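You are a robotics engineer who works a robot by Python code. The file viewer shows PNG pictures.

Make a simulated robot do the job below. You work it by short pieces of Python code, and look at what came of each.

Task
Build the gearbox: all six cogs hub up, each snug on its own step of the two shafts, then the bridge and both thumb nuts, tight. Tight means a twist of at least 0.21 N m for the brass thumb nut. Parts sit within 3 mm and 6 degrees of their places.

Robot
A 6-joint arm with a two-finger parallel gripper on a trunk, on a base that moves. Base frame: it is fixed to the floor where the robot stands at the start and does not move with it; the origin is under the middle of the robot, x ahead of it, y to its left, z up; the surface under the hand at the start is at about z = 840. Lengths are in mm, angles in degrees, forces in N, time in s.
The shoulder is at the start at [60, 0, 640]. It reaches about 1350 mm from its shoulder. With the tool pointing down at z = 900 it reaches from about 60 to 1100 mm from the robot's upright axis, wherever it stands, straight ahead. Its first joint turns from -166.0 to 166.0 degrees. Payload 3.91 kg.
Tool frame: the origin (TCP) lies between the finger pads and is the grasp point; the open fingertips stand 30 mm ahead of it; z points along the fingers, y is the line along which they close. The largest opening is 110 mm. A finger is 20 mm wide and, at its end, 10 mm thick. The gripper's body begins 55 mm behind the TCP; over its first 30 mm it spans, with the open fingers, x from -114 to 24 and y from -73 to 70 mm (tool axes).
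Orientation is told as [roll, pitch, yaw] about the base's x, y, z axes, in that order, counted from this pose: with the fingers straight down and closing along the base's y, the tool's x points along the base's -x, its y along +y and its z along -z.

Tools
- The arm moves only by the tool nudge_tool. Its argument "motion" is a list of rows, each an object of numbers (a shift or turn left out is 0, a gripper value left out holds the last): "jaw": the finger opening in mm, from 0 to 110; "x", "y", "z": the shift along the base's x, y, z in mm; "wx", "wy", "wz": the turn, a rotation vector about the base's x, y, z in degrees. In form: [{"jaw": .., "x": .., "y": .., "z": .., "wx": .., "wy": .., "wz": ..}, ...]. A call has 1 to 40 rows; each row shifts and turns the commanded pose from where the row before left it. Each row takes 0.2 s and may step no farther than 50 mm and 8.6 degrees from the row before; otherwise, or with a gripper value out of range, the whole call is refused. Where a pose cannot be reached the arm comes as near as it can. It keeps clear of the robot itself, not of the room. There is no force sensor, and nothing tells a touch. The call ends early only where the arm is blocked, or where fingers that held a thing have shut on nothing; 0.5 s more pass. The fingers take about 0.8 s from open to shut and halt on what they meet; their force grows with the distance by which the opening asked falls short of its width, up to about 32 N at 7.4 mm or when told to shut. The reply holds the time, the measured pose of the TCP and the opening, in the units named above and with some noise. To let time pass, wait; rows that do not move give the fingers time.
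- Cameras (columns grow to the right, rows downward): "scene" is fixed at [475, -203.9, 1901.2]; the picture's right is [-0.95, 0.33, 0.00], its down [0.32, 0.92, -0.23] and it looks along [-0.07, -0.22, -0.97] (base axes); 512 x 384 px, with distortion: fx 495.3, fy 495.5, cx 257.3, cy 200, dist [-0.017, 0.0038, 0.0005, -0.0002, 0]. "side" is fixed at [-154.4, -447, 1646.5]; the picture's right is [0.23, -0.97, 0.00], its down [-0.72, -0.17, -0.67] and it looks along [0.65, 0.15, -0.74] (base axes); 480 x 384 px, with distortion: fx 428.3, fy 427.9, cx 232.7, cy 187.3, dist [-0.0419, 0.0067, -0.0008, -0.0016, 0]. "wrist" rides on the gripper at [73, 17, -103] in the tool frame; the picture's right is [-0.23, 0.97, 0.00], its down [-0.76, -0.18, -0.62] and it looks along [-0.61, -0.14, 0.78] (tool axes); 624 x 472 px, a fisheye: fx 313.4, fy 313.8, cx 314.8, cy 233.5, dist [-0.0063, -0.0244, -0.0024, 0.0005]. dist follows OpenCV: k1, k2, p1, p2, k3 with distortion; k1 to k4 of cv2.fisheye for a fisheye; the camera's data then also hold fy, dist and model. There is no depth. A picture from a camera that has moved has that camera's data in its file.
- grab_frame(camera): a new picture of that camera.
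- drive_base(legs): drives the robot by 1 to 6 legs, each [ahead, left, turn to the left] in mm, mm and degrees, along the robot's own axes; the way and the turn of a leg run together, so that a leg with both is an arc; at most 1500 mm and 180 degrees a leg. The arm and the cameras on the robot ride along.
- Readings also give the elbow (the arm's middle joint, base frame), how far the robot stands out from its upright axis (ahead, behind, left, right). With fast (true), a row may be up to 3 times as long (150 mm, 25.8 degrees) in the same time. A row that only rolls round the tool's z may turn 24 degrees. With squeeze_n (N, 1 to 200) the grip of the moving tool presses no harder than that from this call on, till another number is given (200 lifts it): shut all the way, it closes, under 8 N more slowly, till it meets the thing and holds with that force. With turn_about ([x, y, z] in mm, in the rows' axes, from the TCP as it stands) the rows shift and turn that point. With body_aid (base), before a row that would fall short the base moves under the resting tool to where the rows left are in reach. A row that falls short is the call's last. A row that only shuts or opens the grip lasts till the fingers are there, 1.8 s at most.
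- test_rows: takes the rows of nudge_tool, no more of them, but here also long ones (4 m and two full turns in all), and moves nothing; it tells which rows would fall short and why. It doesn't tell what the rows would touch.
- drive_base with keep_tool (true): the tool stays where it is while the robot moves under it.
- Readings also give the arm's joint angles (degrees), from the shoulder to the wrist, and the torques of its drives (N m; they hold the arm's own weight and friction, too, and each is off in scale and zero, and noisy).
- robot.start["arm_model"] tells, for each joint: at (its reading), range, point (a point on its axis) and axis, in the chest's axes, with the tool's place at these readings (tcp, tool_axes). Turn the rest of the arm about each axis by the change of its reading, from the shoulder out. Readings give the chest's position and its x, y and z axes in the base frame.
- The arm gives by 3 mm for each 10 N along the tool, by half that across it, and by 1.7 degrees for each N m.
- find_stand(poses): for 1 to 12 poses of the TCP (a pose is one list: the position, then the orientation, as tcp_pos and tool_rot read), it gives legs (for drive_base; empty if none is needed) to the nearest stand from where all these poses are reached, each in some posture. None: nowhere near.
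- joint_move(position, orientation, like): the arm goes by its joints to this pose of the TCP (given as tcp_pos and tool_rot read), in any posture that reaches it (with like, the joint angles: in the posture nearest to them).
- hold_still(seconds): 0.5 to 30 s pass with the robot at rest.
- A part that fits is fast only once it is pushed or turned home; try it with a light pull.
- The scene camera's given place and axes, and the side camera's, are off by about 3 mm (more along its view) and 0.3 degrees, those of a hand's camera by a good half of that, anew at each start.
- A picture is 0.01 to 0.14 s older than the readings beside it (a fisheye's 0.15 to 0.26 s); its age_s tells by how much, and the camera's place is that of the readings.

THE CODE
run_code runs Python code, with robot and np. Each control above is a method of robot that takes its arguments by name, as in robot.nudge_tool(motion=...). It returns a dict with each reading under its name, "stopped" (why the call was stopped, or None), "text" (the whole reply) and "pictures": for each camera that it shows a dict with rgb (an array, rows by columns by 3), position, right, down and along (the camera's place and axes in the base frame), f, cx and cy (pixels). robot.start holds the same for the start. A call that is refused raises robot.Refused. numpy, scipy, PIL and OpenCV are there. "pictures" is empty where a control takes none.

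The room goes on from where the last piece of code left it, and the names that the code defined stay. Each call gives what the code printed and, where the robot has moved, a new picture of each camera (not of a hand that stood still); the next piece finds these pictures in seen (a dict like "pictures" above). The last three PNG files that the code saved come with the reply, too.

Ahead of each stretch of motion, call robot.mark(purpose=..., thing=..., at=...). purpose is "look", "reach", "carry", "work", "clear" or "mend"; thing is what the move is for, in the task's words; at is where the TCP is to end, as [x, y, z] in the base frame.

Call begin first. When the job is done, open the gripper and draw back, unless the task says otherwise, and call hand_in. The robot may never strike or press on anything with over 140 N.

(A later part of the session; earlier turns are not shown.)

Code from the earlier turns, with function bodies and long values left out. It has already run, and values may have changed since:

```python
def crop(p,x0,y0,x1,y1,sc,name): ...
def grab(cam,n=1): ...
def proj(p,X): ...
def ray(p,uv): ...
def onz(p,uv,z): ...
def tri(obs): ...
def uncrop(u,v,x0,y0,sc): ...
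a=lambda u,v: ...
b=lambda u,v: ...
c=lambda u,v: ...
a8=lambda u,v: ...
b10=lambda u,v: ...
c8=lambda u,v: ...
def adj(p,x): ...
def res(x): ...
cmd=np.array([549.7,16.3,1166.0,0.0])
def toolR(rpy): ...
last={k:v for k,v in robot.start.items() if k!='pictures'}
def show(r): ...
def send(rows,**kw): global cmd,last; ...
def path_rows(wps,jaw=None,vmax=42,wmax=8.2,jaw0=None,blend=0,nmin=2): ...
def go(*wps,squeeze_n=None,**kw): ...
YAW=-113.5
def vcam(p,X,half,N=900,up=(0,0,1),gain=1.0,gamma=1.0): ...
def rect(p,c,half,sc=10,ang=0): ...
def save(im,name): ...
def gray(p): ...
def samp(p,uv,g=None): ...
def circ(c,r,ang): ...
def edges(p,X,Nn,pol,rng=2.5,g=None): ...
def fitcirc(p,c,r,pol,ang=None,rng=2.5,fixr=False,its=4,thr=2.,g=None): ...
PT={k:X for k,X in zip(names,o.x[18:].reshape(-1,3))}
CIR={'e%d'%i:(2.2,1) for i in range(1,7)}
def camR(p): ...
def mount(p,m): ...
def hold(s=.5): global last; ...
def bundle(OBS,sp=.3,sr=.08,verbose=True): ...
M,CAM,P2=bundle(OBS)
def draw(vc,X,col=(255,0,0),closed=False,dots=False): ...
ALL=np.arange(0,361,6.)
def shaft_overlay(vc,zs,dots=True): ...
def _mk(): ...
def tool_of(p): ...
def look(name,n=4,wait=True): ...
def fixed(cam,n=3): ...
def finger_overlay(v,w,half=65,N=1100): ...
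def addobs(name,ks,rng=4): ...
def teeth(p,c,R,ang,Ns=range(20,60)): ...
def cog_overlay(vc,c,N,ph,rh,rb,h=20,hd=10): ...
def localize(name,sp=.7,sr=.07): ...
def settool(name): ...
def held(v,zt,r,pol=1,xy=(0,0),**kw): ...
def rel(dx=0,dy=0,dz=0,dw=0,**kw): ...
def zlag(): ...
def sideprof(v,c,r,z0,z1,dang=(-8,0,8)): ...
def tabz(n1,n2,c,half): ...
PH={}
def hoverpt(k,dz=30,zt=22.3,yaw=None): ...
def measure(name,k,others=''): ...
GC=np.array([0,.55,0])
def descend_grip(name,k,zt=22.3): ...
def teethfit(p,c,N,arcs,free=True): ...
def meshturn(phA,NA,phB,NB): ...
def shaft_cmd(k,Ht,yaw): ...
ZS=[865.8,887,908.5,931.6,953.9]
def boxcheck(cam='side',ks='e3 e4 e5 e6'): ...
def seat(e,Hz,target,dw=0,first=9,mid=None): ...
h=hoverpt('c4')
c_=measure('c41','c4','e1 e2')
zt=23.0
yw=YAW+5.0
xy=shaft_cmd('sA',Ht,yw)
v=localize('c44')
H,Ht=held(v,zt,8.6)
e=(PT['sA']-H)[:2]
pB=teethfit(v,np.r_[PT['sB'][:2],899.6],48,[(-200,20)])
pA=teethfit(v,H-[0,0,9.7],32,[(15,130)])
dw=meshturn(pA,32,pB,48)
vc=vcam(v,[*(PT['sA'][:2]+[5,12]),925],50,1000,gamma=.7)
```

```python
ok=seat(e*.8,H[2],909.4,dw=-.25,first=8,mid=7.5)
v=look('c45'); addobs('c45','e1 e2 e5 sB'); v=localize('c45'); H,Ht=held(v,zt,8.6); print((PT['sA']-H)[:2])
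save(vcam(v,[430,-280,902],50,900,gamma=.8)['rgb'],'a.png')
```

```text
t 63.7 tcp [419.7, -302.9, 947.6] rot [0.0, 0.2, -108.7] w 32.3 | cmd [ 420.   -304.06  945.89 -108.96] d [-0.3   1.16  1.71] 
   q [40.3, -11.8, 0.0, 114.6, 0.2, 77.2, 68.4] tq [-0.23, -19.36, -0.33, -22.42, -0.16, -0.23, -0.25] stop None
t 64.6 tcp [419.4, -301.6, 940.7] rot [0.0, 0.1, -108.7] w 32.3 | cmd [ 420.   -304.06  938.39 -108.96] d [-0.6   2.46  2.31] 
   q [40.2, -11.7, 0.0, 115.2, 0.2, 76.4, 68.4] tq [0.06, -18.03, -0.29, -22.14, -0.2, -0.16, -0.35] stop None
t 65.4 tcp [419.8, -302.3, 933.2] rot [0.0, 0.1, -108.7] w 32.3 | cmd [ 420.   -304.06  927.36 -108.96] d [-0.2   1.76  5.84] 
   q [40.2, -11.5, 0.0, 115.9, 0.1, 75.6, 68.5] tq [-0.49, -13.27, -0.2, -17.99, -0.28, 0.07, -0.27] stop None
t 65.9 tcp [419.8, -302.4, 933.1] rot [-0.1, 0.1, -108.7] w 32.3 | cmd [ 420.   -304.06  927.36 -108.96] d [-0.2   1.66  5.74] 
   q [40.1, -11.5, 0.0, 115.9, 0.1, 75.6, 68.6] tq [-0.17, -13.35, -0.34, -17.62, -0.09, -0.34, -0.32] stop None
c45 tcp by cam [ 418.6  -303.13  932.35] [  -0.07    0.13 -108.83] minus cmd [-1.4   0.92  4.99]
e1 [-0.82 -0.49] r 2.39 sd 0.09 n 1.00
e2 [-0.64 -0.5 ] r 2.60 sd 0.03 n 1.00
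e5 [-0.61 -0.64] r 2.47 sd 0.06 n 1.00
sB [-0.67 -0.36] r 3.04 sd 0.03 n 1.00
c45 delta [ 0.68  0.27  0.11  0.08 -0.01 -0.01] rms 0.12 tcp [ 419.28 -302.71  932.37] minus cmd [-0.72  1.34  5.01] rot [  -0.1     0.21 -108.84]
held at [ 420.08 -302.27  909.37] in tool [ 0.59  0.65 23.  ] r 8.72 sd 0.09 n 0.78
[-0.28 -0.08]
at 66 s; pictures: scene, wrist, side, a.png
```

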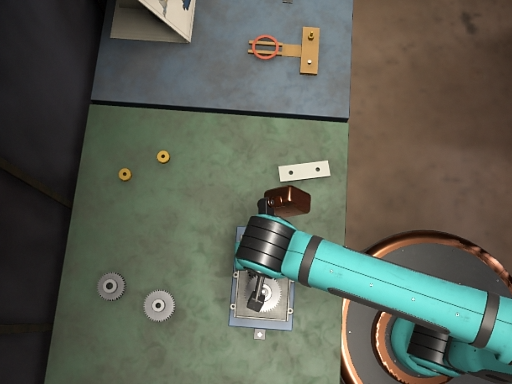

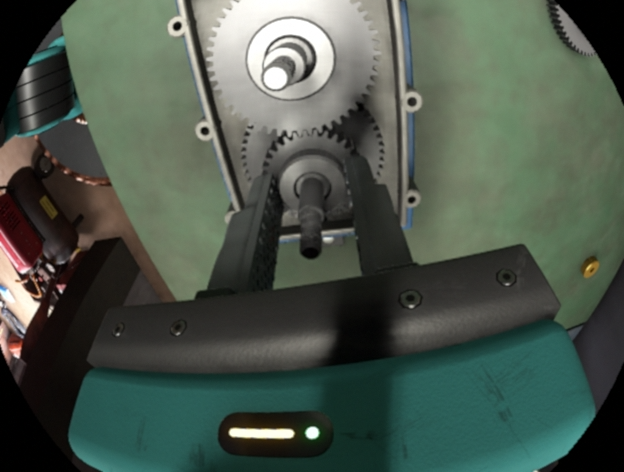

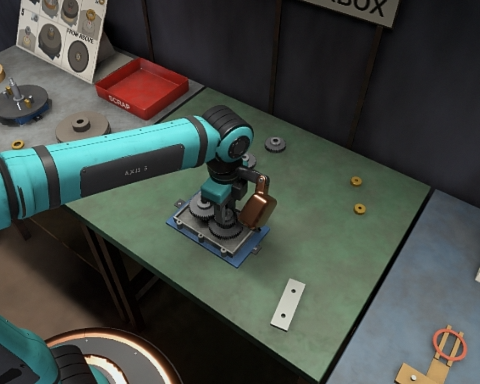

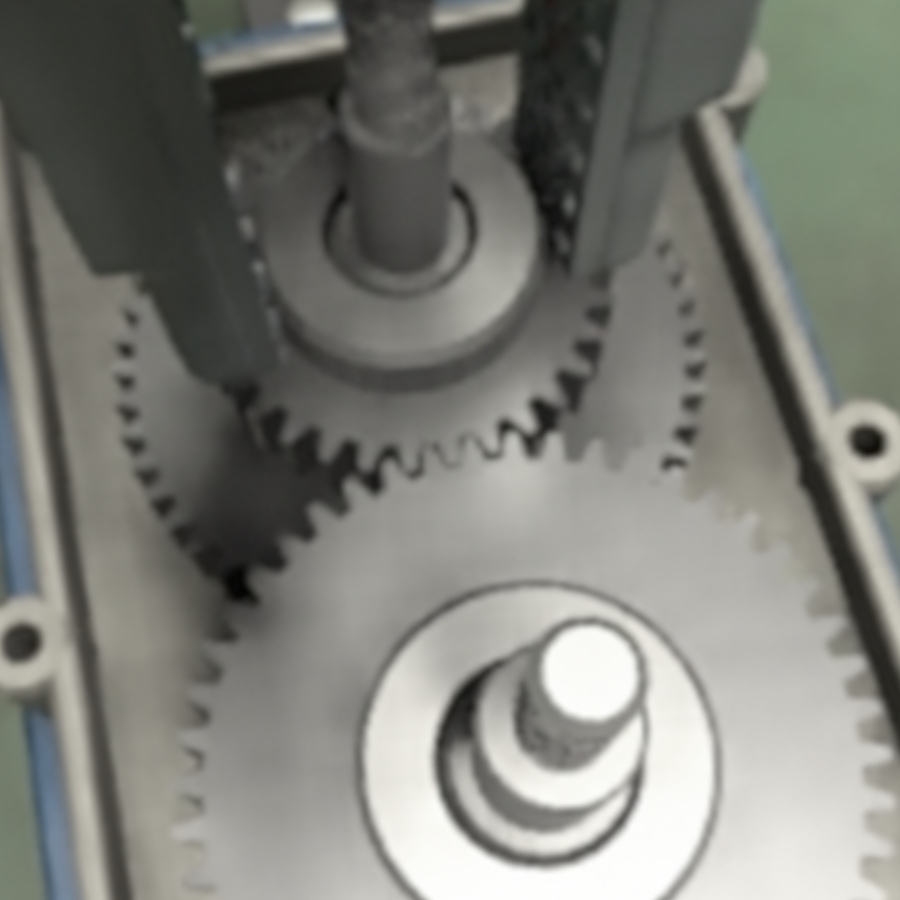

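```python
robot.mark(purpose='clear',thing='cog with the 17 mm bore',at=[419.8,-302.3,995])
r=send([{'z':3.0},{'z':.3},{'jaw':45}])
robot.mark(purpose='reach',thing='cog with the 14 mm bore',at=[737.5,-366,886])
OFF=np.array([-.7,1.8,1.5]); h=hoverpt('c5')
r=go([cmd[0],cmd[1],1010,cmd[3]],[580,-335,1005,YAW+2],h,blend=[26,70])
def descend_grip(name,k,zt=22.3):
    v=CAM[name]; c=fitcirc(v,PT[k],*CIR[k])[0]; e=c-(v['tcp']+v['Rt']@(GC+[0,0,zt])); print('to go',e); assert np.hypot(*e[:2])<4; e[:2]*=.6
    go(cmd+[e[0],e[1],e[2]/2,0],cmd+[*e,0],vmax=18,blend=8); send([{'jaw':0}])
c_=measure('c51','c5','c6')
if c_ is not None:
    descend_grip('c51','c5')
    v=look('c52',wait=False); addobs('c52','c6'); v=localize('c52'); zt=22.3; print(v['tcp'][2]-PT['c5'][2]); H,Ht=held(v,zt,7.1)
    print(teeth(CAM['c51'],PT['c5']-[0,0,9.7],28.5,np.arange(0,280,.3)))
```

```text
t 66.8 tcp [420.1, -301.9, 932.9] rot [-0.2, 0.1, -108.8] w 45.3 | cmd [ 420.   -304.06  930.66 -108.96] d [0.1  2.16 2.24] 
   q [40.1, -11.5, 0.0, 115.9, 0.1, 75.7, 68.7] tq [-0.75, -18.42, -0.29, -21.16, 0.0, -0.21, -0.33] stop None
t 69.8 tcp [737.8, -365.9, 916.3] rot [-0.1, 0.3, -113.5] w 45.3 | cmd [ 738.23 -367.75  914.58 -113.5 ] d [-0.43  1.85  1.72] 
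   q [28.5, 17.4, 0.0, 84.5, 0.2, 78.0, 85.0] tq [-0.25, -58.81, -0.1, -21.33, 0.03, -0.13, -0.31] stop None
t 70.3 tcp [737.6, -366.3, 916.1] rot [-0.1, 0.3, -113.5] w 45.3 | cmd [ 738.23 -367.75  914.58 -113.5 ] d [-0.63  1.45  1.52] 
   q [28.5, 17.4, 0.0, 84.5, 0.2, 78.0, 85.0] tq [-0.51, -59.26, -0.29, -21.42, -0.09, -0.16, -0.32] stop None
c51 tcp by cam [ 737.65 -367.63  915.92] [  -0.04    0.15 -113.59] minus cmd [-0.58  0.12  1.35]
c5 [ 0.6  -1.05] r 7.05 sd 0.11 n 1.00
c6 [ 0.8  -1.04] r 5.39 sd 0.08 n 1.00
c51 delta [-0.52  0.97  0.12  0.04  0.03  0.01] rms 0.04 tcp [ 737.09 -366.61  916.03] minus cmd [-1.15  1.14  1.45] rot [  -0.08    0.17 -113.58]
to go [ -0.07   0.78 -29.95]
t 71.4 tcp [738.7, -365.8, 885.4] rot [-0.1, 0.3, -113.5] w 45.3 | cmd [ 738.19 -367.29  884.63 -113.5 ] d [0.51 1.49 0.77] 
   q [28.5, 17.8, 0.0, 87.0, 0.2, 75.0, 85.0] tq [-0.88, -58.36, -0.24, -21.36, -0.04, -0.17, -0.23] stop None
t 72.6 tcp [738.3, -365.5, 885.1] rot [-0.1, 0.3, -113.5] w 28.6 | cmd [ 738.19 -367.29  884.63 -113.5 ] d [0.11 1.79 0.47] 
   q [28.5, 17.7, 0.0, 87.1, 0.3, 75.0, 85.0] tq [0.48, -61.13, -0.26, -21.6, -0.27, 0.23, -0.32] stop None
c52 tcp by cam [ 737.67 -366.77  885.53] [  -0.01    0.37 -113.59] minus cmd [-0.53  0.51  0.9 ]
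c6 [ 1.72 -0.98] r 5.41 sd 0.06 n 1.00
c52 delta [-0.71  0.8   0.81  0.02  0.03 -0.02] rms 0.02 tcp [ 736.87 -365.93  886.34] minus cmd [-1.32  1.36  1.72] rot [  -0.04    0.38 -113.61]
22.56780908275448
held at [ 737.54 -366.01  864.04] in tool [ 0.05  0.66 22.3 ] r 7.08 sd 0.09 n 1.00
(38, np.float64(1.2292621901647258), np.float64(15.621363284681186))
at 73 s; pictures: scene, wrist, side
```

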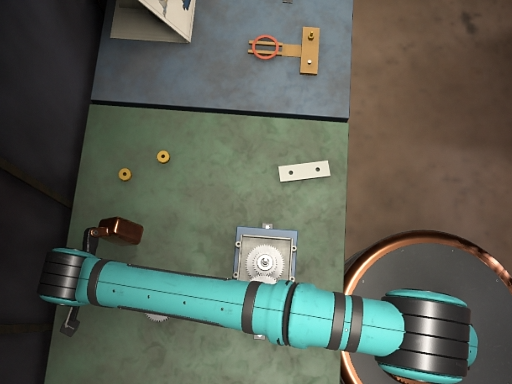

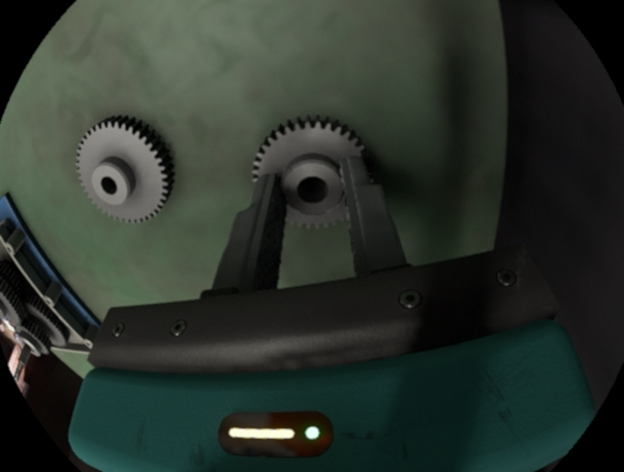

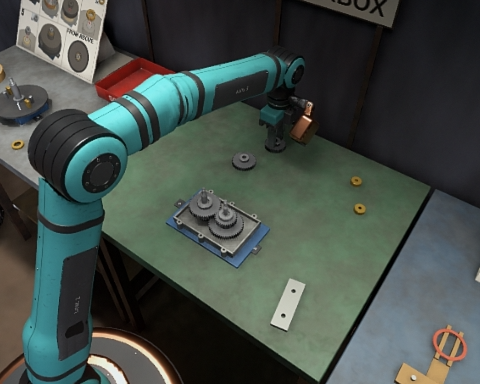

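```python
zt=22.5; H,Ht=held(v,zt,7.1); assert boxcheck()
robot.mark(purpose='carry',thing='cog with the 14 mm bore onto the top step of the thicker shaft',at=[443.7,-247.4,954])
OFFG=np.array([-1.1,1.45,1.7]); xy=shaft_cmd('sB',Ht,YAW)
r=go([cmd[0],cmd[1],950,YAW],[570,-299,1028,YAW],[*xy,1024,YAW],[*xy,1001,YAW],blend=[48,60,20])
v=look('c53'); addobs('c53','e2 e3 e6 bolt c6'); v=localize('c53'); H,Ht=held(v,zt,7.1); e=(PT['sB']-H)[:2]; print(e)
assert np.linalg.norm(e)<2.5
e*=.6
r=go(cmd+[*e,-4,0],cmd+[*e,934-(H[2]-22),0],vmax=14,blend=2)
v=look('c54'); addobs('c54','e2 e3 e6 bolt c6'); v=localize('c54'); H,Ht=held(v,zt,7.1); e=(PT['sB']-H)[:2]; print(e)
vc=vcam(v,[*PT['sB'][:2],945],35,800,gamma=.7); draw(vc,circ(PT['sB'],3.1,ALL[::3]),dots=True); draw(vc,circ(H,7.1,ALL[::2]),(255,255,0),dots=True); save(vc['rgb'],'a.png')
```

```text
held at [ 737.47 -366.1   863.84] in tool [-0.07  0.63 22.5 ] r 7.09 sd 0.09 n 1.00
box [[-0.2, -0.3], [0.2, -0.1], [-0.1, -0.1], [0.2, 0.2]]
t 76.3 tcp [444.0, -247.7, 1003.0] rot [-0.2, 0.3, -113.5] w 28.6 | cmd [ 444.24 -248.53 1001.   -113.5 ] d [-0.24  0.83  2.  ] 
   q [33.0, -13.6, 0.0, 110.2, 0.2, 83.4, 80.5] tq [-0.82, -17.84, -0.25, -23.07, -0.05, 0.08, -0.27] stop None
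t 76.8 tcp [444.1, -247.4, 1003.3] rot [-0.2, 0.3, -113.5] w 28.6 | cmd [ 444.24 -248.53 1001.   -113.5 ] d [-0.14  1.13  2.3 ] 
   q [32.9, -13.6, 0.0, 110.2, 0.2, 83.5, 80.6] tq [-0.35, -16.65, -0.23, -23.31, -0.14, -0.06, -0.31] stop None
c53 tcp by cam [ 443.63 -247.93 1004.24] [  -0.04    0.22 -113.56] minus cmd [-0.61  0.6   3.24]
e2 [ 1.06 -1.56] r 2.38 sd 0.09 n 1.00
e3 [ 1.04 -1.23] r 2.47 sd 0.06 n 1.00
e6 [ 0.49 -1.18] r 2.29 sd 0.07 n 1.00
bolt [ 0.98 -0.97] r 4.17 sd 0.13 n 1.00
c6 [ 1.86 -1.37] r 5.38 sd 0.08 n 1.00
c53 delta [-0.81  0.85 -1.    0.04  0.03 -0.05] rms 0.06 tcp [ 442.71 -246.97 1003.22] minus cmd [-1.52  1.56  2.22] rot [  -0.08    0.24 -113.61]
held at [ 443.22 -247.22  980.72] in tool [-0.12  0.6  22.5 ] r 7.13 sd 0.18 n 1.00
[ 0.47 -0.17]
t 78.0 tcp [445.0, -248.1, 979.4] rot [-0.2, 0.3, -113.5] w 28.6 | cmd [ 444.52 -248.63  976.28 -113.5 ] d [0.48 0.53 3.12] 
   q [32.9, -13.4, 0.0, 112.7, 0.2, 80.8, 80.6] tq [-0.77, -17.62, -0.2, -22.97, -0.21, -0.13, -0.26] stop None
t 78.5 tcp [444.9, -248.0, 979.7] rot [-0.1, 0.3, -113.5] w 28.6 | cmd [ 444.52 -248.63  976.28 -113.5 ] d [0.38 0.63 3.42] 
   q [32.9, -13.4, 0.0, 112.7, 0.2, 80.8, 80.6] tq [-0.54, -17.2, -0.32, -23.23, -0.07, -0.03, -0.3] stop None
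c54 tcp by cam [ 443.89 -248.24  978.64] [  -0.07    0.3  -113.61] minus cmd [-0.62  0.4   2.36]
e2 [ 0.76 -1.3 ] r 2.44 sd 0.07 n 1.00
e3 [ 0.74 -1.19] r 2.50 sd 0.05 n 1.00
e6 [ 0.59 -1.15] r 2.35 sd 0.05 n 1.00
bolt [ 0.79 -0.95] r 4.13 sd 0.08 n 1.00
c6 [ 1.12 -1.24] r 5.41 sd 0.06 n 1.00
c54 delta [-0.63  0.96 -0.36  0.03  0.02 -0.02] rms 0.06 tcp [ 443.19 -247.22  978.27] minus cmd [-1.32  1.42  1.99] rot [  -0.1     0.32 -113.62]
held at [ 443.77 -247.38  955.77] in tool [-0.05  0.63 22.5 ] r 7.15 sd 0.08 n 1.00
[-0.08 -0.01]
at 78 s; pictures: scene, wrist, side, a.png
```

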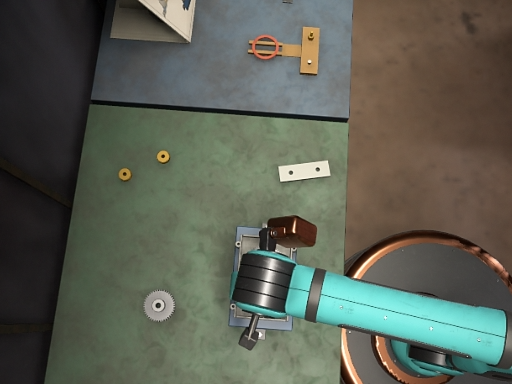

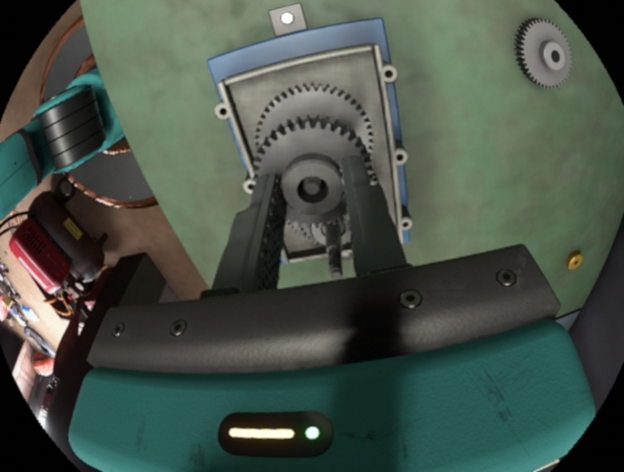

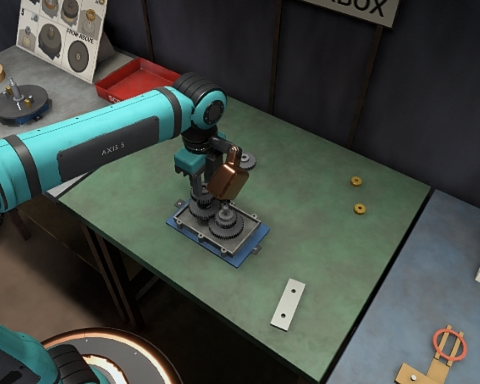

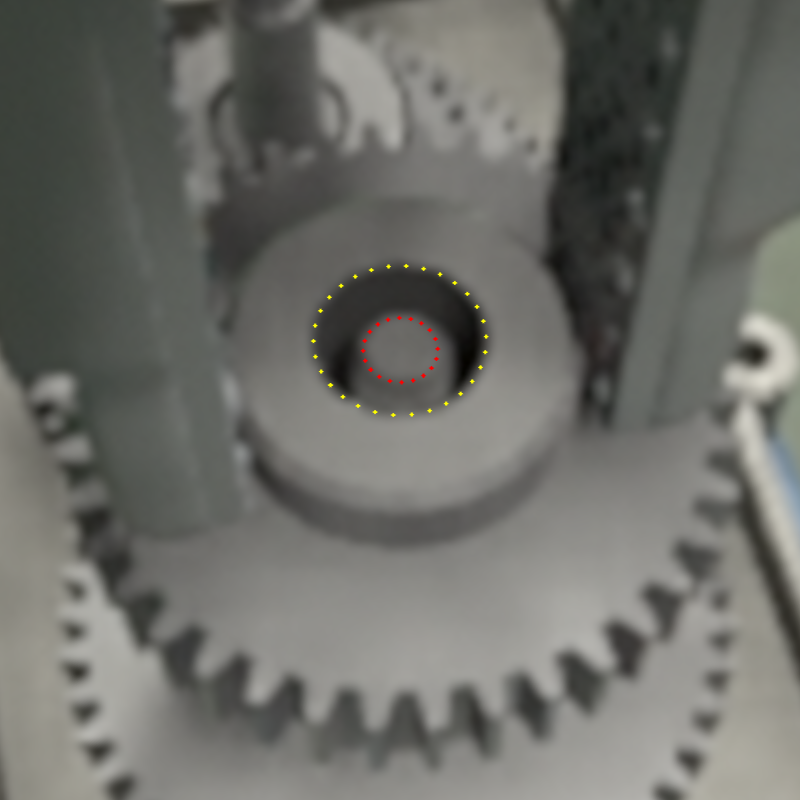

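```python
ok=seat(e*.8,H[2],931.3,first=8)
v=look('c55'); addobs('c55','e2 e3 e6 bolt c6'); v=localize('c55'); H,Ht=held(v,zt,7.1); print((PT['sB']-H)[:2])
PH['c5']=teethfit(v,H-[0,0,9.7],38,[(5,128)])
save(vcam(v,[*PT['sB'][:2],930],40,800,gamma=.7)['rgb'],'a.png')
```

```text
t 79.4 tcp [444.0, -246.9, 969.9] rot [-0.2, 0.2, -113.5] w 28.6 | cmd [ 444.46 -248.65  968.28 -113.5 ] d [-0.46  1.75  1.62] 
   q [32.8, -13.3, 0.0, 113.4, 0.1, 80.0, 80.7] tq [-0.1, -16.64, -0.27, -22.88, 0.04, -0.25, -0.31] stop None
t 80.7 tcp [444.3, -248.4, 952.7] rot [0.0, 0.3, -113.5] w 28.6 | cmd [ 444.46 -248.65  948.31 -113.5 ] d [-0.16  0.25  4.39] 
   q [32.9, -13.2, 0.0, 115.1, 0.2, 78.1, 80.5] tq [-0.32, -12.95, -0.2, -18.65, -0.13, -0.29, -0.35] stop None
t 81.2 tcp [444.3, -248.4, 952.7] rot [0.0, 0.3, -113.5] w 28.6 | cmd [ 444.46 -248.65  948.31 -113.5 ] d [-0.16  0.25  4.39] 
   q [32.9, -13.1, 0.0, 115.1, 0.2, 78.1, 80.5] tq [-0.55, -12.27, -0.31, -19.09, -0.07, -0.31, -0.31] stop None
c55 tcp by cam [ 443.36 -247.55  954.12] [  -0.08    0.32 -113.54] minus cmd [-1.09  1.1   5.81]
e2 [ 0.12 -0.22] r 2.43 sd 0.06 n 1.00
e3 [ 0.18 -0.01] r 2.59 sd 0.05 n 1.00
e6 [-0.33  0.01] r 2.46 sd 0.05 n 1.00
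bolt [0.02 0.26] r 4.17 sd 0.08 n 1.00
c6 [0.51 0.13] r 5.39 sd 0.10 n 1.00
c55 delta [-0.16 -0.09 -0.63 -0.02 -0.04 -0.06] rms 0.05 tcp [ 443.21 -247.64  953.48] minus cmd [-1.25  1.01  5.17] rot [  -0.04    0.32 -113.59]
held at [ 443.62 -247.83  930.98] in tool [-0.13  0.47 22.5 ] r 7.54 sd 0.12 n 0.80
[0.07 0.43]
teeth N 38 shift [0.21 0.1 ] phase 1.17 (0.89) amp 0.69 (0.68)
at 81 s; pictures: scene, wrist, side, a.png
```

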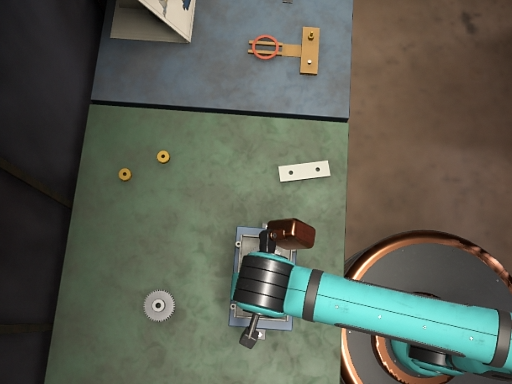

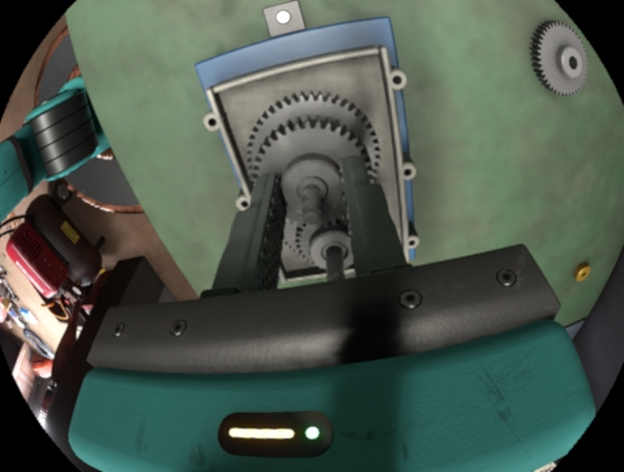

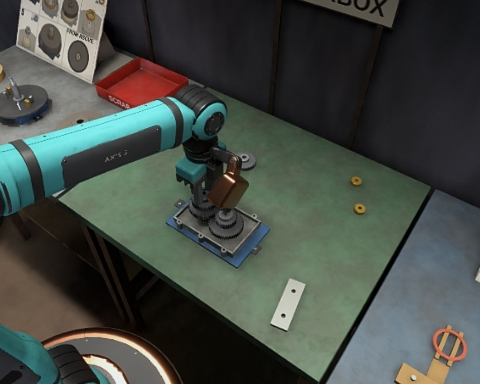

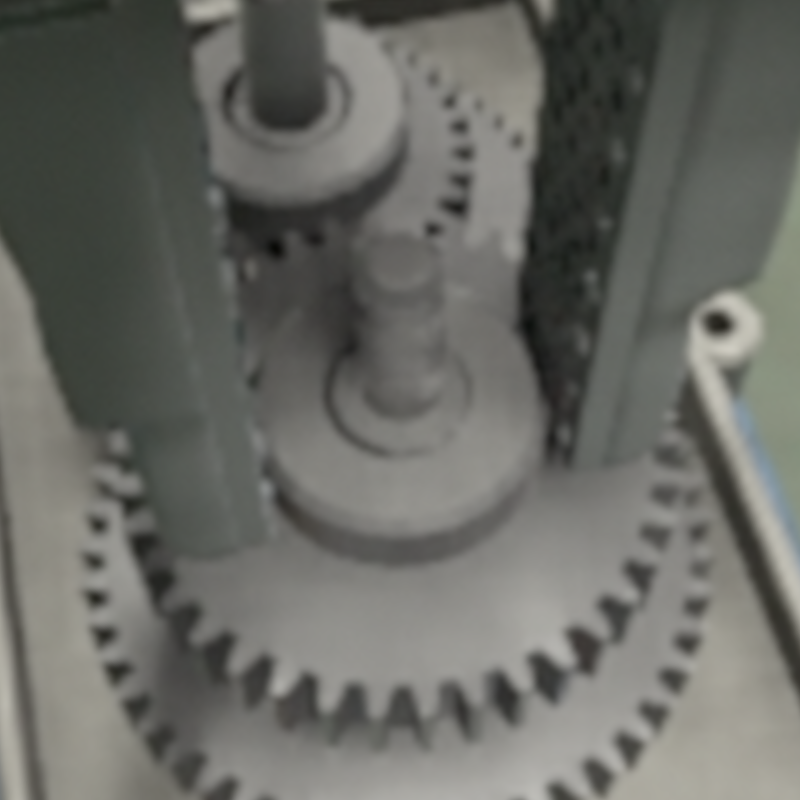

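```python
robot.mark(purpose='clear',thing='cog with the 14 mm bore',at=[443.5,-247.5,995])
r=send([{'z':2.8},{'z':.3},{'jaw':42}])
robot.mark(purpose='reach',thing='cog with the 11 mm bore',at=[653.5,-295.3,886])
OFF=np.array([-.8,1.3,1.5]); h=hoverpt('c6')
r=go([cmd[0],cmd[1],1010,cmd[3]],[550,-272,1000,YAW],h,blend=[26,50])
c_=measure('c61','c6','e2 e3')
if c_ is not None:
    descend_grip('c61','c6')
    v=look('c62',wait=False); addobs('c62','e1 e2 e3'); v=localize('c62'); zt=22.3; print(v['tcp'][2]-PT['c6'][2]); H,Ht=held(v,zt,5.6)
    print(teeth(CAM['c61'],PT['c6']-[0,0,9.7],31.5,np.arange(0,280,.3)))
    PH['c6']=teethfit(v,H-[0,0,9.7],42,[(5,128)]); print(meshturn(PH['c6'],42,PH['c5'],38))
```

```text
t 82.1 tcp [444.4, -248.6, 952.6] rot [-0.2, 0.3, -113.5] w 41.8 | cmd [ 444.46 -248.65  951.41 -113.5 ] d [-0.06  0.05  1.19] 
   q [33.0, -13.1, 0.0, 115.0, 0.2, 78.2, 80.5] tq [-0.58, -15.46, -0.21, -21.77, -0.16, 0.05, -0.28] stop None
t 84.6 tcp [653.4, -294.2, 915.8] rot [-0.2, 0.2, -113.5] w 41.8 | cmd [ 654.28 -296.62  914.58 -113.5 ] d [-0.88  2.42  1.22] 
   q [26.5, 7.2, 0.0, 98.0, 0.1, 74.8, 87.0] tq [-0.78, -44.24, -0.13, -21.56, -0.08, 0.03, -0.26] stop None
t 85.1 tcp [653.5, -294.2, 915.8] rot [-0.1, 0.2, -113.5] w 41.8 | cmd [ 654.28 -296.62  914.58 -113.5 ] d [-0.78  2.42  1.22] 
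   q [26.5, 7.2, 0.0, 98.0, 0.1, 74.8, 87.0] tq [-0.31, -44.92, -0.33, -21.29, -0.06, -0.07, -0.32] stop None
c61 tcp by cam [ 653.41 -295.62  914.57] [  -0.18    0.15 -113.59] minus cmd [-0.86  1.   -0.01]
c6 [0.5  0.33] r 5.46 sd 0.07 n 1.00
e2 [2.07 0.23] r 2.13 sd 0.19 n 1.00
e3 [ 1.81 -0.14] r 2.20 sd 0.15 n 1.00
c61 delta [-0.05  0.09  1.12 -0.    0.04 -0.04] rms 0.06 tcp [ 653.26 -295.51  915.71] minus cmd [-1.02  1.12  1.13] rot [  -0.21    0.13 -113.63]
to go [ -0.25   0.34 -29.63]
t 86.3 tcp [652.6, -295.9, 886.8] rot [-0.1, 0.2, -113.5] w 41.8 | cmd [ 654.13 -296.42  884.95 -113.5 ] d [-1.53  0.52  1.85] 
   q [26.5, 7.6, 0.0, 100.5, 0.1, 71.8, 87.0] tq [-0.06, -45.14, -0.12, -20.78, -0.14, -0.12, -0.33] stop None
t 86.8 tcp [652.6, -296.2, 886.6] rot [-0.2, 0.3, -113.5] w 26.8 | cmd [ 654.13 -296.42  884.95 -113.5 ] d [-1.53  0.22  1.65] 
   q [26.5, 7.7, 0.0, 100.4, 0.2, 71.9, 87.0] tq [0.8, -44.19, -0.4, -20.61, -0.35, -0.29, -0.36] stop None
c62 tcp by cam [ 653.37 -295.15  887.09] [  -0.21    0.21 -113.63] minus cmd [-0.76  1.26  2.14]
e1 [-2.17  1.89] r 9.85 sd 1.48 n 0.35
e2 none
e3 [0.2 0.2] r 2.43 sd 0.10 n 1.00
c62 delta [-0.04 -0.17  0.08 -0.    0.    0.01] rms 0.00 tcp [ 653.32 -295.34  887.17] minus cmd [-0.81  1.08  2.23] rot [  -0.21    0.21 -113.63]
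23.395549674070253
held at [ 654.08 -295.14  864.87] in tool [ 0.4  0.7 22.3] r 5.56 sd 0.06 n 1.00
(42, np.float64(2.4384911296689924), np.float64(17.63685104553119))
teeth N 42 shift [-0.02  0.18] phase 2.25 (2.39) amp 0.70 (0.70)
-0.9960687772136468
at 87 s; pictures: scene, wrist, side
```

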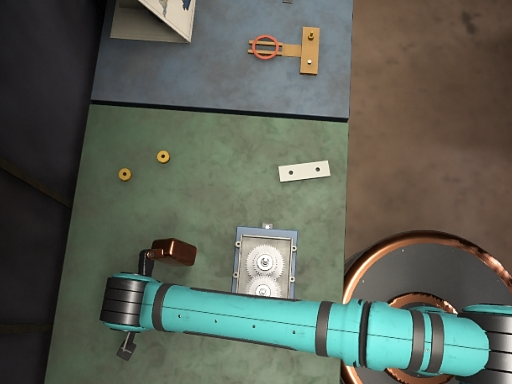

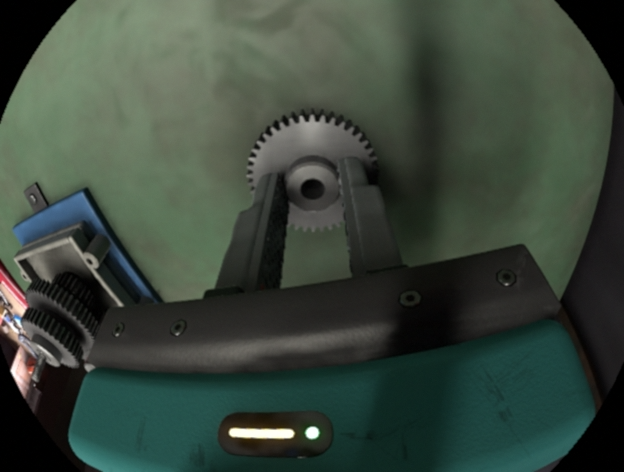

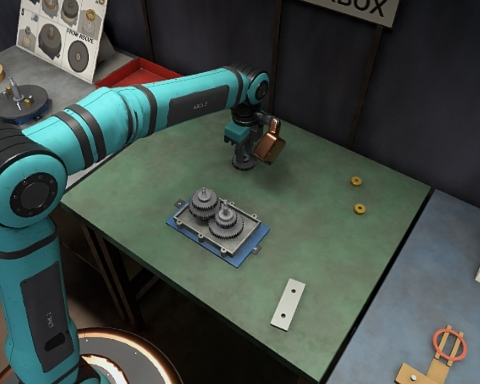

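```python
zt=23.0; H,Ht=held(v,zt,5.6); assert boxcheck()
robot.mark(purpose='carry',thing='cog with the 11 mm bore onto the top step of the thinner shaft',at=[419.8,-302.3,954])
yw=YAW-1.0; OFFG=np.array([-1.3,1.3,1.7]); xy=shaft_cmd('sA',Ht,yw)
r=go([cmd[0],cmd[1],960,YAW],[530,-300,1026,yw],[*xy,1022,yw],[*xy,1001,yw],blend=[55,55,20])
v=look('c63'); addobs('c63','e1 e2 e4 e5 e6 sB'); v=localize('c63'); H,Ht=held(v,zt,5.6); e=(PT['sA']-H)[:2]; print(e)
pB=teethfit(v,np.r_[PT['sB'][:2],921.4],38,[(0,360)]); pA=teethfit(v,H-[0,0,9.7],42,[(5,128)]); dw=meshturn(pA,42,pB,38); print('turn',dw)
vc=vcam(v,[*(PT['sA'][:2]+[5,12]),950],55,1000,gamma=.7); cog_overlay(vc,H,42,pA,13,5.6,22); cog_overlay(vc,np.r_[PT['sB'][:2],931.2],38,pB,14.5,7,22); save(vc['rgb'],'a.png')
```

```text
held at [ 653.83 -295.47  864.17] in tool [ 0.    0.61 23.  ] r 5.59 sd 0.06 n 1.00
box [[1.1, 6.4], [0.2, -0.1], [-0.0, -0.2], [0.3, 0.2]]
t 89.3 tcp [420.3, -303.2, 1002.7] rot [-0.1, -0.2, -114.4] w 26.7 | cmd [ 420.55 -303.4  1001.   -114.5 ] d [-0.25  0.2   1.7 ] 
   q [40.0, -12.3, 0.0, 109.2, -0.2, 83.0, 74.5] tq [-0.21, -19.57, -0.04, -23.17, 0.05, -0.22, -0.32] stop None
t 89.8 tcp [420.4, -303.3, 1002.7] rot [-0.1, -0.2, -114.4] w 26.7 | cmd [ 420.55 -303.4  1001.   -114.5 ] d [-0.15  0.1   1.7 ] 
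   q [40.0, -12.3, 0.0, 109.1, -0.2, 83.0, 74.5] tq [-0.68, -19.19, -0.24, -23.66, -0.07, -0.11, -0.29] stop None
c63 tcp by cam [ 419.05 -303.07 1003.6 ] [  -0.09   -0.21 -114.61] minus cmd [-1.5   0.32  2.6 ]
e1 [-0.82 -1.01] r 2.20 sd 0.06 n 1.00
e2 [-0.66 -0.69] r 2.45 sd 0.06 n 1.00
e4 none
e5 [-1.13 -0.73] r 2.35 sd 0.09 n 1.00
e6 [-1.07 -0.4 ] r 2.38 sd 0.07 n 1.00
sB [-0.7  -0.27] r 3.06 sd 0.04 n 1.00
c63 delta [ 0.49  0.14 -0.76  0.09 -0.07 -0.03] rms 0.12 tcp [ 419.63 -302.76 1002.69] minus cmd [-0.92  0.64  1.69] rot [  -0.06   -0.1  -114.64]
held at [ 420.2  -303.02  979.69] in tool [ 0.04  0.65 23.  ] r 5.61 sd 0.07 n 1.00
[-0.4   0.67]
teeth N 38 shift [-0.06 -0.12] phase 1.34 (1.40) amp 0.63 (0.63)
teeth N 42 shift [0.05 0.11] phase 1.23 (1.23) amp 0.69 (0.69)
turn -0.13771848863545497
at 90 s; pictures: scene, wrist, side, a.png
```

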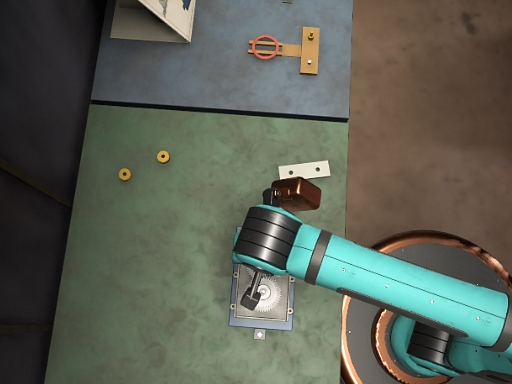

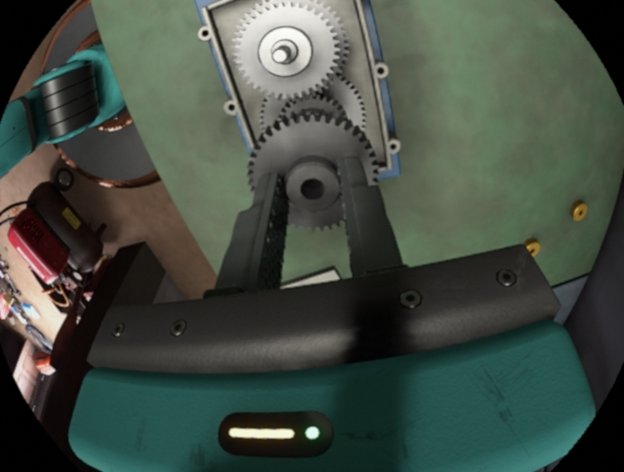

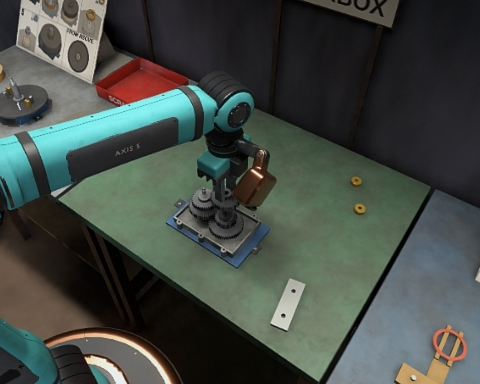

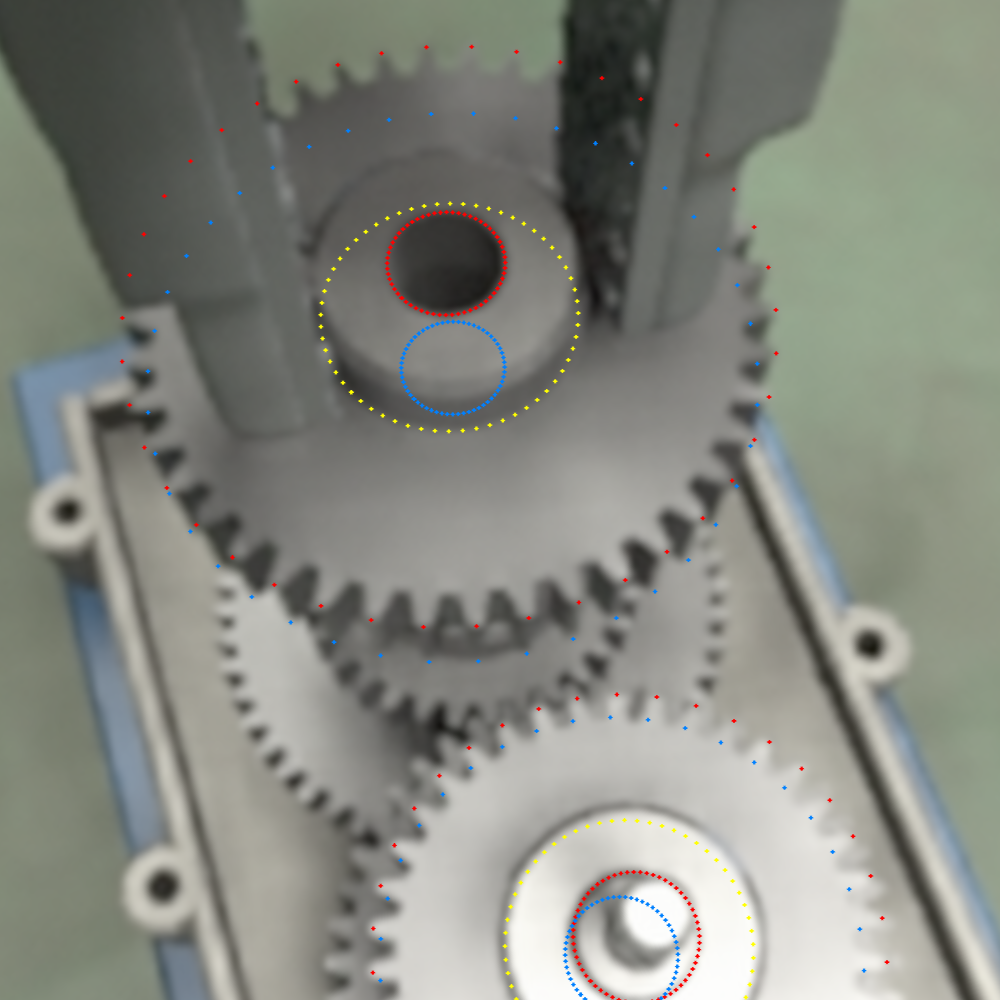

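```python
e*=.75; tq0=last['joint torques'][3]
r=go(cmd+[*e,-2.5,-.1],cmd+[*e,934-(H[2]-22),-.1],vmax=10,blend=1.5)
v=look('c64'); addobs('c64','e1 e2 e5 e6 sB'); v=localize('c64'); H,Ht=held(v,zt,5.6); e=(PT['sA']-H)[:2]; print(e)
pB=teethfit(v,np.r_[PT['sB'][:2],921.4],38,[(-230,20)]); pA=teethfit(v,H-[0,0,9.7],42,[(5,128)]); dw=meshturn(pA,42,pB,38); print('turn',dw)
vc=vcam(v,[*PT['sA'][:2],945],35,800,gamma=.7); draw(vc,circ(PT['sA'],3.1,ALL[::3]),dots=True); draw(vc,circ(H,5.6,ALL[::2]),(255,255,0),dots=True); save(vc['rgb'],'a.png')
if np.linalg.norm(e)<.6 and abs(dw)<.6 and last['joint torques'][3]-tq0<2:
    ok=seat(e*.8,H[2],931.2,dw=dw,first=8,mid=8)
    v=look('c65'); addobs('c65','e1 e2 e5 sB'); v=localize('c65'); H,Ht=held(v,zt,5.6); print((PT['sA']-H)[:2])
    save(vcam(v,[430,-280,925],50,900,gamma=.8)['rgb'],'b.png')
```

```text
t 91.0 tcp [420.3, -301.4, 978.1] rot [0.0, -0.2, -114.4] w 26.7 | cmd [ 420.25 -302.9   977.31 -114.6 ] d [0.05 1.5  0.79] 
   q [40.0, -12.2, 0.0, 111.6, -0.1, 80.5, 74.6] tq [-0.96, -19.18, -0.26, -23.13, -0.2, -0.17, -0.26] stop None
t 91.5 tcp [420.2, -301.4, 978.1] rot [-0.1, -0.2, -114.4] w 26.7 | cmd [ 420.25 -302.9   977.31 -114.6 ] d [-0.05  1.5   0.79] 
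   q [40.0, -12.2, 0.0, 111.6, -0.2, 80.5, 74.6] tq [-0.34, -19.28, -0.18, -23.42, -0.11, -0.06, -0.31] stop None
c64 tcp by cam [ 419.11 -302.07  980.02] [   0.01   -0.17 -114.63] minus cmd [-1.13  0.83  2.71]
e1 [-0.45 -0.94] r 2.30 sd 0.07 n 1.00
e2 [-0.29 -0.59] r 2.44 sd 0.04 n 1.00
e5 [-0.84 -0.39] r 2.36 sd 0.04 n 1.00
e6 [-0.73 -0.09] r 2.39 sd 0.06 n 1.00
sB [-0.58 -0.04] r 3.07 sd 0.04 n 1.00
c64 delta [ 0.39 -0.17 -0.98  0.11 -0.01 -0.02] rms 0.07 tcp [ 419.49 -302.03  978.92] minus cmd [-0.75  0.87  1.61] rot [  -0.03   -0.07 -114.65]
held at [ 420.1  -302.23  955.92] in tool [ 0.1   0.65 23.  ] r 5.63 sd 0.09 n 1.00
[-0.3  -0.12]
teeth N 38 shift [-0.12 -0.28] phase 1.56 (1.43) amp 0.59 (0.57)
teeth N 42 shift [0.02 0.05] phase 1.18 (1.18) amp 0.70 (0.70)
turn -0.2839114602076214
t 92.4 tcp [419.7, -302.0, 972.5] rot [-0.1, -0.1, -115.0] w 26.7 | cmd [ 420.   -302.99  969.31 -114.88] d [-0.3   0.99  3.19] 
   q [40.0, -12.1, 0.0, 112.3, -0.1, 79.8, 75.0] tq [-0.25, -18.68, -0.06, -23.04, -0.22, -0.22, -0.25] stop None
t 93.4 tcp [419.5, -301.2, 962.7] rot [0.0, -0.1, -115.0] w 26.7 | cmd [ 420.   -302.99  961.31 -114.88] d [-0.5   1.79  1.39] 
   q [40.1, -12.1, 0.0, 113.2, -0.1, 78.8, 75.0] tq [0.51, -19.5, -0.15, -21.84, -0.71, 1.03, -0.31] stop None
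t 94.4 tcp [419.3, -302.0, 954.1] rot [-0.2, -0.1, -115.0] w 26.7 | cmd [ 420.   -302.99  949.09 -114.88] d [-0.7   0.99  5.01] 
   q [40.0, -11.9, 0.0, 113.9, -0.1, 78.0, 75.1] tq [-0.19, -13.57, -0.32, -17.69, -0.22, -0.48, -0.37] stop None
t 94.9 tcp [419.3, -302.0, 954.1] rot [-0.2, -0.1, -115.0] w 26.7 | cmd [ 420.   -302.99  949.09 -114.88] d [-0.7   0.99  5.01] 
   q [40.0, -11.9, 0.0, 113.9, -0.1, 78.0, 75.1] tq [-0.47, -12.89, -0.29, -17.62, -0.16, -0.22, -0.3] stop None
c65 tcp by cam [ 418.13 -301.68  954.72] [  -0.21   -0.04 -115.12] minus cmd [-1.87  1.31  5.63]
e1 [-1.    0.07] r 2.37 sd 0.09 n 1.00
e2 [-0.83 -0.06] r 2.54 sd 0.05 n 1.00
e5 [-1.08 -0.04] r 2.43 sd 0.06 n 1.00
sB [-0.87  0.15] r 3.06 sd 0.03 n 1.00
c65 delta [ 0.77 -0.19 -0.15  0.03 -0.04  0.  ] rms 0.12 tcp [ 418.97 -301.81  954.5 ] minus cmd [-1.03  1.18  5.41] rot [  -0.19    0.   -115.12]
held at [ 419.65 -302.05  931.5 ] in tool [ 0.06  0.79 23.  ] r 5.98 sd 0.11 n 0.80
[ 0.15 -0.3 ]
at 95 s; pictures: scene, wrist, side, a.png, b.png
```

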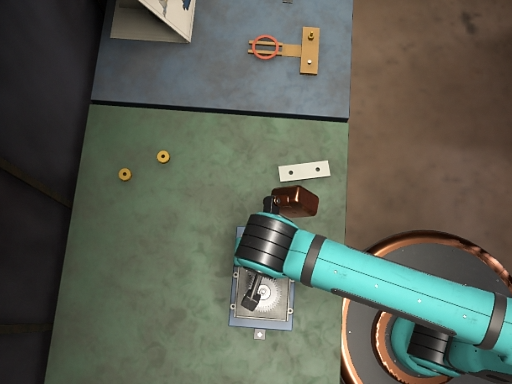

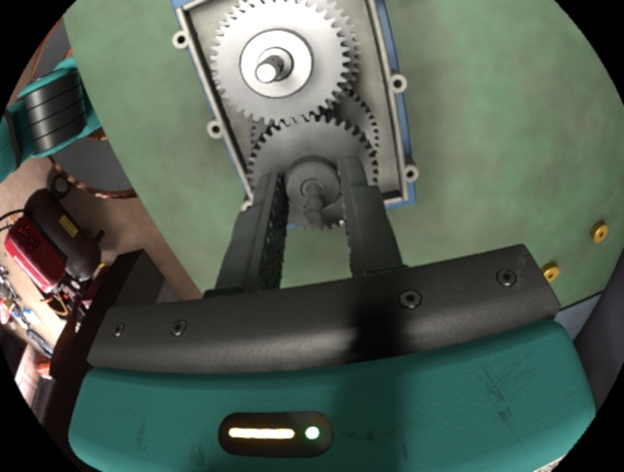

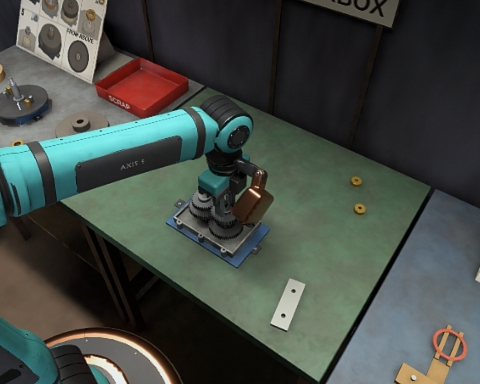

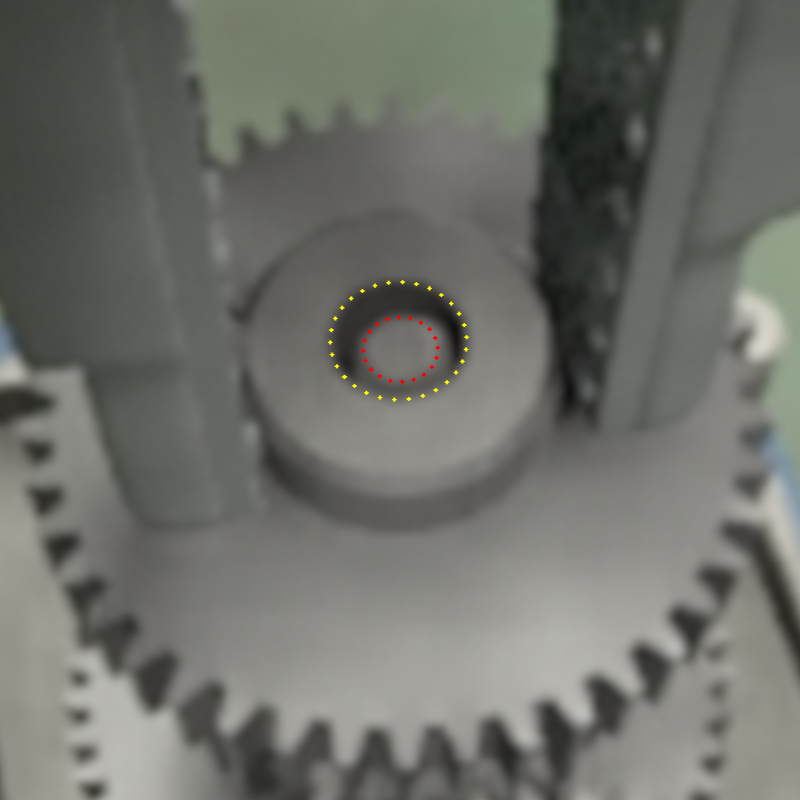

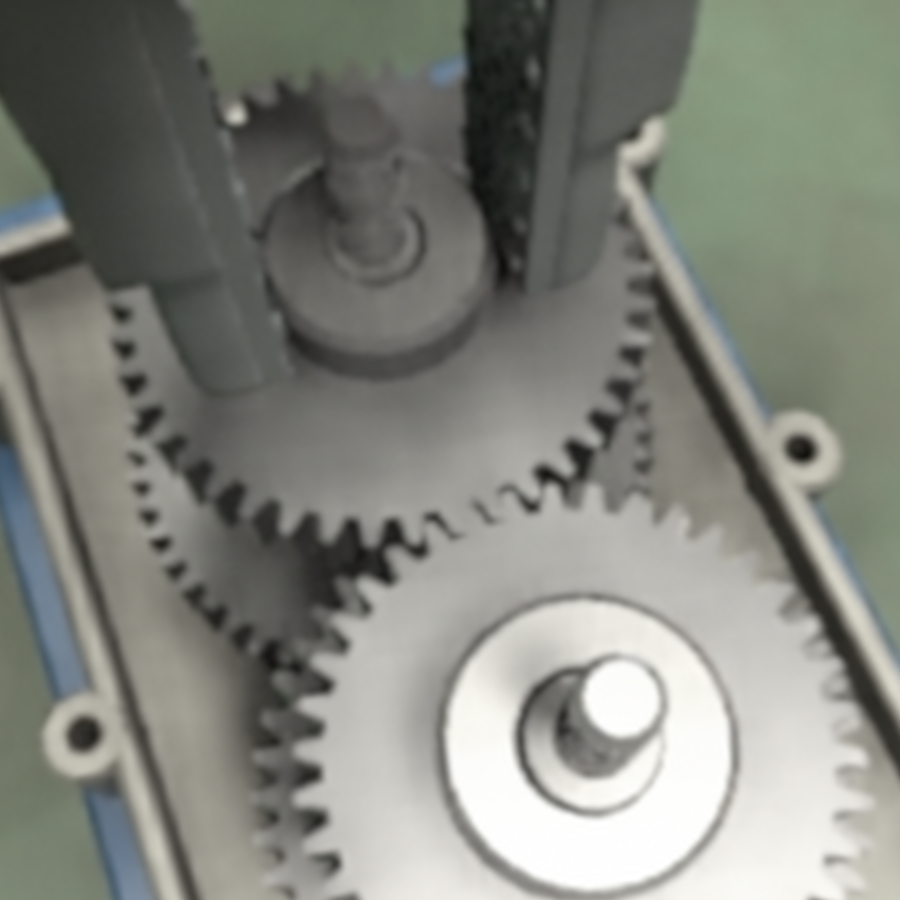

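```python
Sx=fixed('scene')
for k in 'n1 n2 bh1 bh2'.split():
    f=fitcirc(Sx,PT[k],*CIR[k]); print(k,None if f is None else (f[0]-PT[k])[:2],end='; ')
PT['br']=(PT['bh1']+PT['bh2'])/2; d=PT['bh1']-PT['bh2']; ybr=np.degrees(np.arctan2(d[1],d[0]))-180; print(PT['br'],ybr,np.linalg.norm(d))
OFF=np.array([-1.3,1.6,1.5])+toolR([0,0,ybr])@GC; h=hoverpt('br',30,23.3,ybr)
print(robot.test_rows(motion=[{'z':55},{'x':h[0]-cmd[0],'y':h[1]-cmd[1],'z':h[2]-cmd[2]-55,'wz':h[3]-cmd[3]},{'z':-30}])['text'])
robot.mark(purpose='clear',thing='cog with the 11 mm bore',at=[419.8,-302.3,995])
r=send([{'z':3.0},{'z':.3},{'jaw':52}])
robot.mark(purpose='reach',thing='bridge',at=[268.5,-469.3,873.5])
r=go([cmd[0],cmd[1],1012,cmd[3]],[340,-392,995,-158],h,blend=[24,50])
CIR.update(bh1=(4.5,1),bh2=(4.5,1))
c_=measure('br1','bh1','bh2')
save(rect(CAM['br1'],PT['br'],65,8,ybr)[300:740],'a.png')
```

```text
n1 [-0.11 -0.31]; n2 [-0.04 -0.08]; bh1 [-0.07  0.09]; bh2 [-0.02 -0.08]; [ 268.5  -469.33  850.23] -191.92748679298958 59.998422766030444
every row is in reach
t 95.8 tcp [419.3, -302.4, 953.9] rot [-0.3, 0.0, -115.0] w 51.5 | cmd [ 420.   -302.99  952.39 -114.88] d [-0.7   0.59  1.51] 
   q [40.0, -11.9, 0.0, 113.9, -0.2, 78.1, 75.0] tq [-0.38, -18.19, -0.27, -21.55, -0.14, -0.13, -0.31] stop None
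t 99.0 tcp [269.1, -468.7, 903.4] rot [-0.1, 0.0, 167.9] w 51.5 | cmd [ 269.91 -470.39  902.03 -191.93] d [-0.81  1.69  1.37] 
   q [66.0, -6.7, 0.0, 114.6, 0.1, 72.1, 126.0] tq [-0.33, -25.17, -0.3, -21.25, -0.09, 0.11, -0.28] stop None
t 99.5 tcp [268.7, -468.7, 903.6] rot [-0.1, 0.0, 168.0] w 51.5 | cmd [ 269.91 -470.39  902.03 -191.93] d [-1.21  1.69  1.57] 
   q [66.1, -6.7, 0.0, 114.6, 0.1, 72.1, 125.9] tq [-0.83, -24.41, -0.35, -21.31, -0.04, 0.07, -0.3] stop None
br1 tcp by cam [ 268.97 -468.02  903.12] [ -0.08   0.08 167.86] minus cmd [-0.94  2.37  1.09]
bh1 [-0.27 -0.  ] r 4.47 sd 0.06 n 1.00
bh2 [ 0.07 -0.11] r 4.29 sd 0.09 n 1.00
br1 delta [ 0.41 -0.1   0.65  0.    0.01 -0.01] rms 0.05 tcp [ 269.37 -468.1   903.79] minus cmd [-0.54  2.28  1.75] rot [ -0.08   0.07 167.85]
at 99 s; pictures: scene, wrist, side, a.png
```

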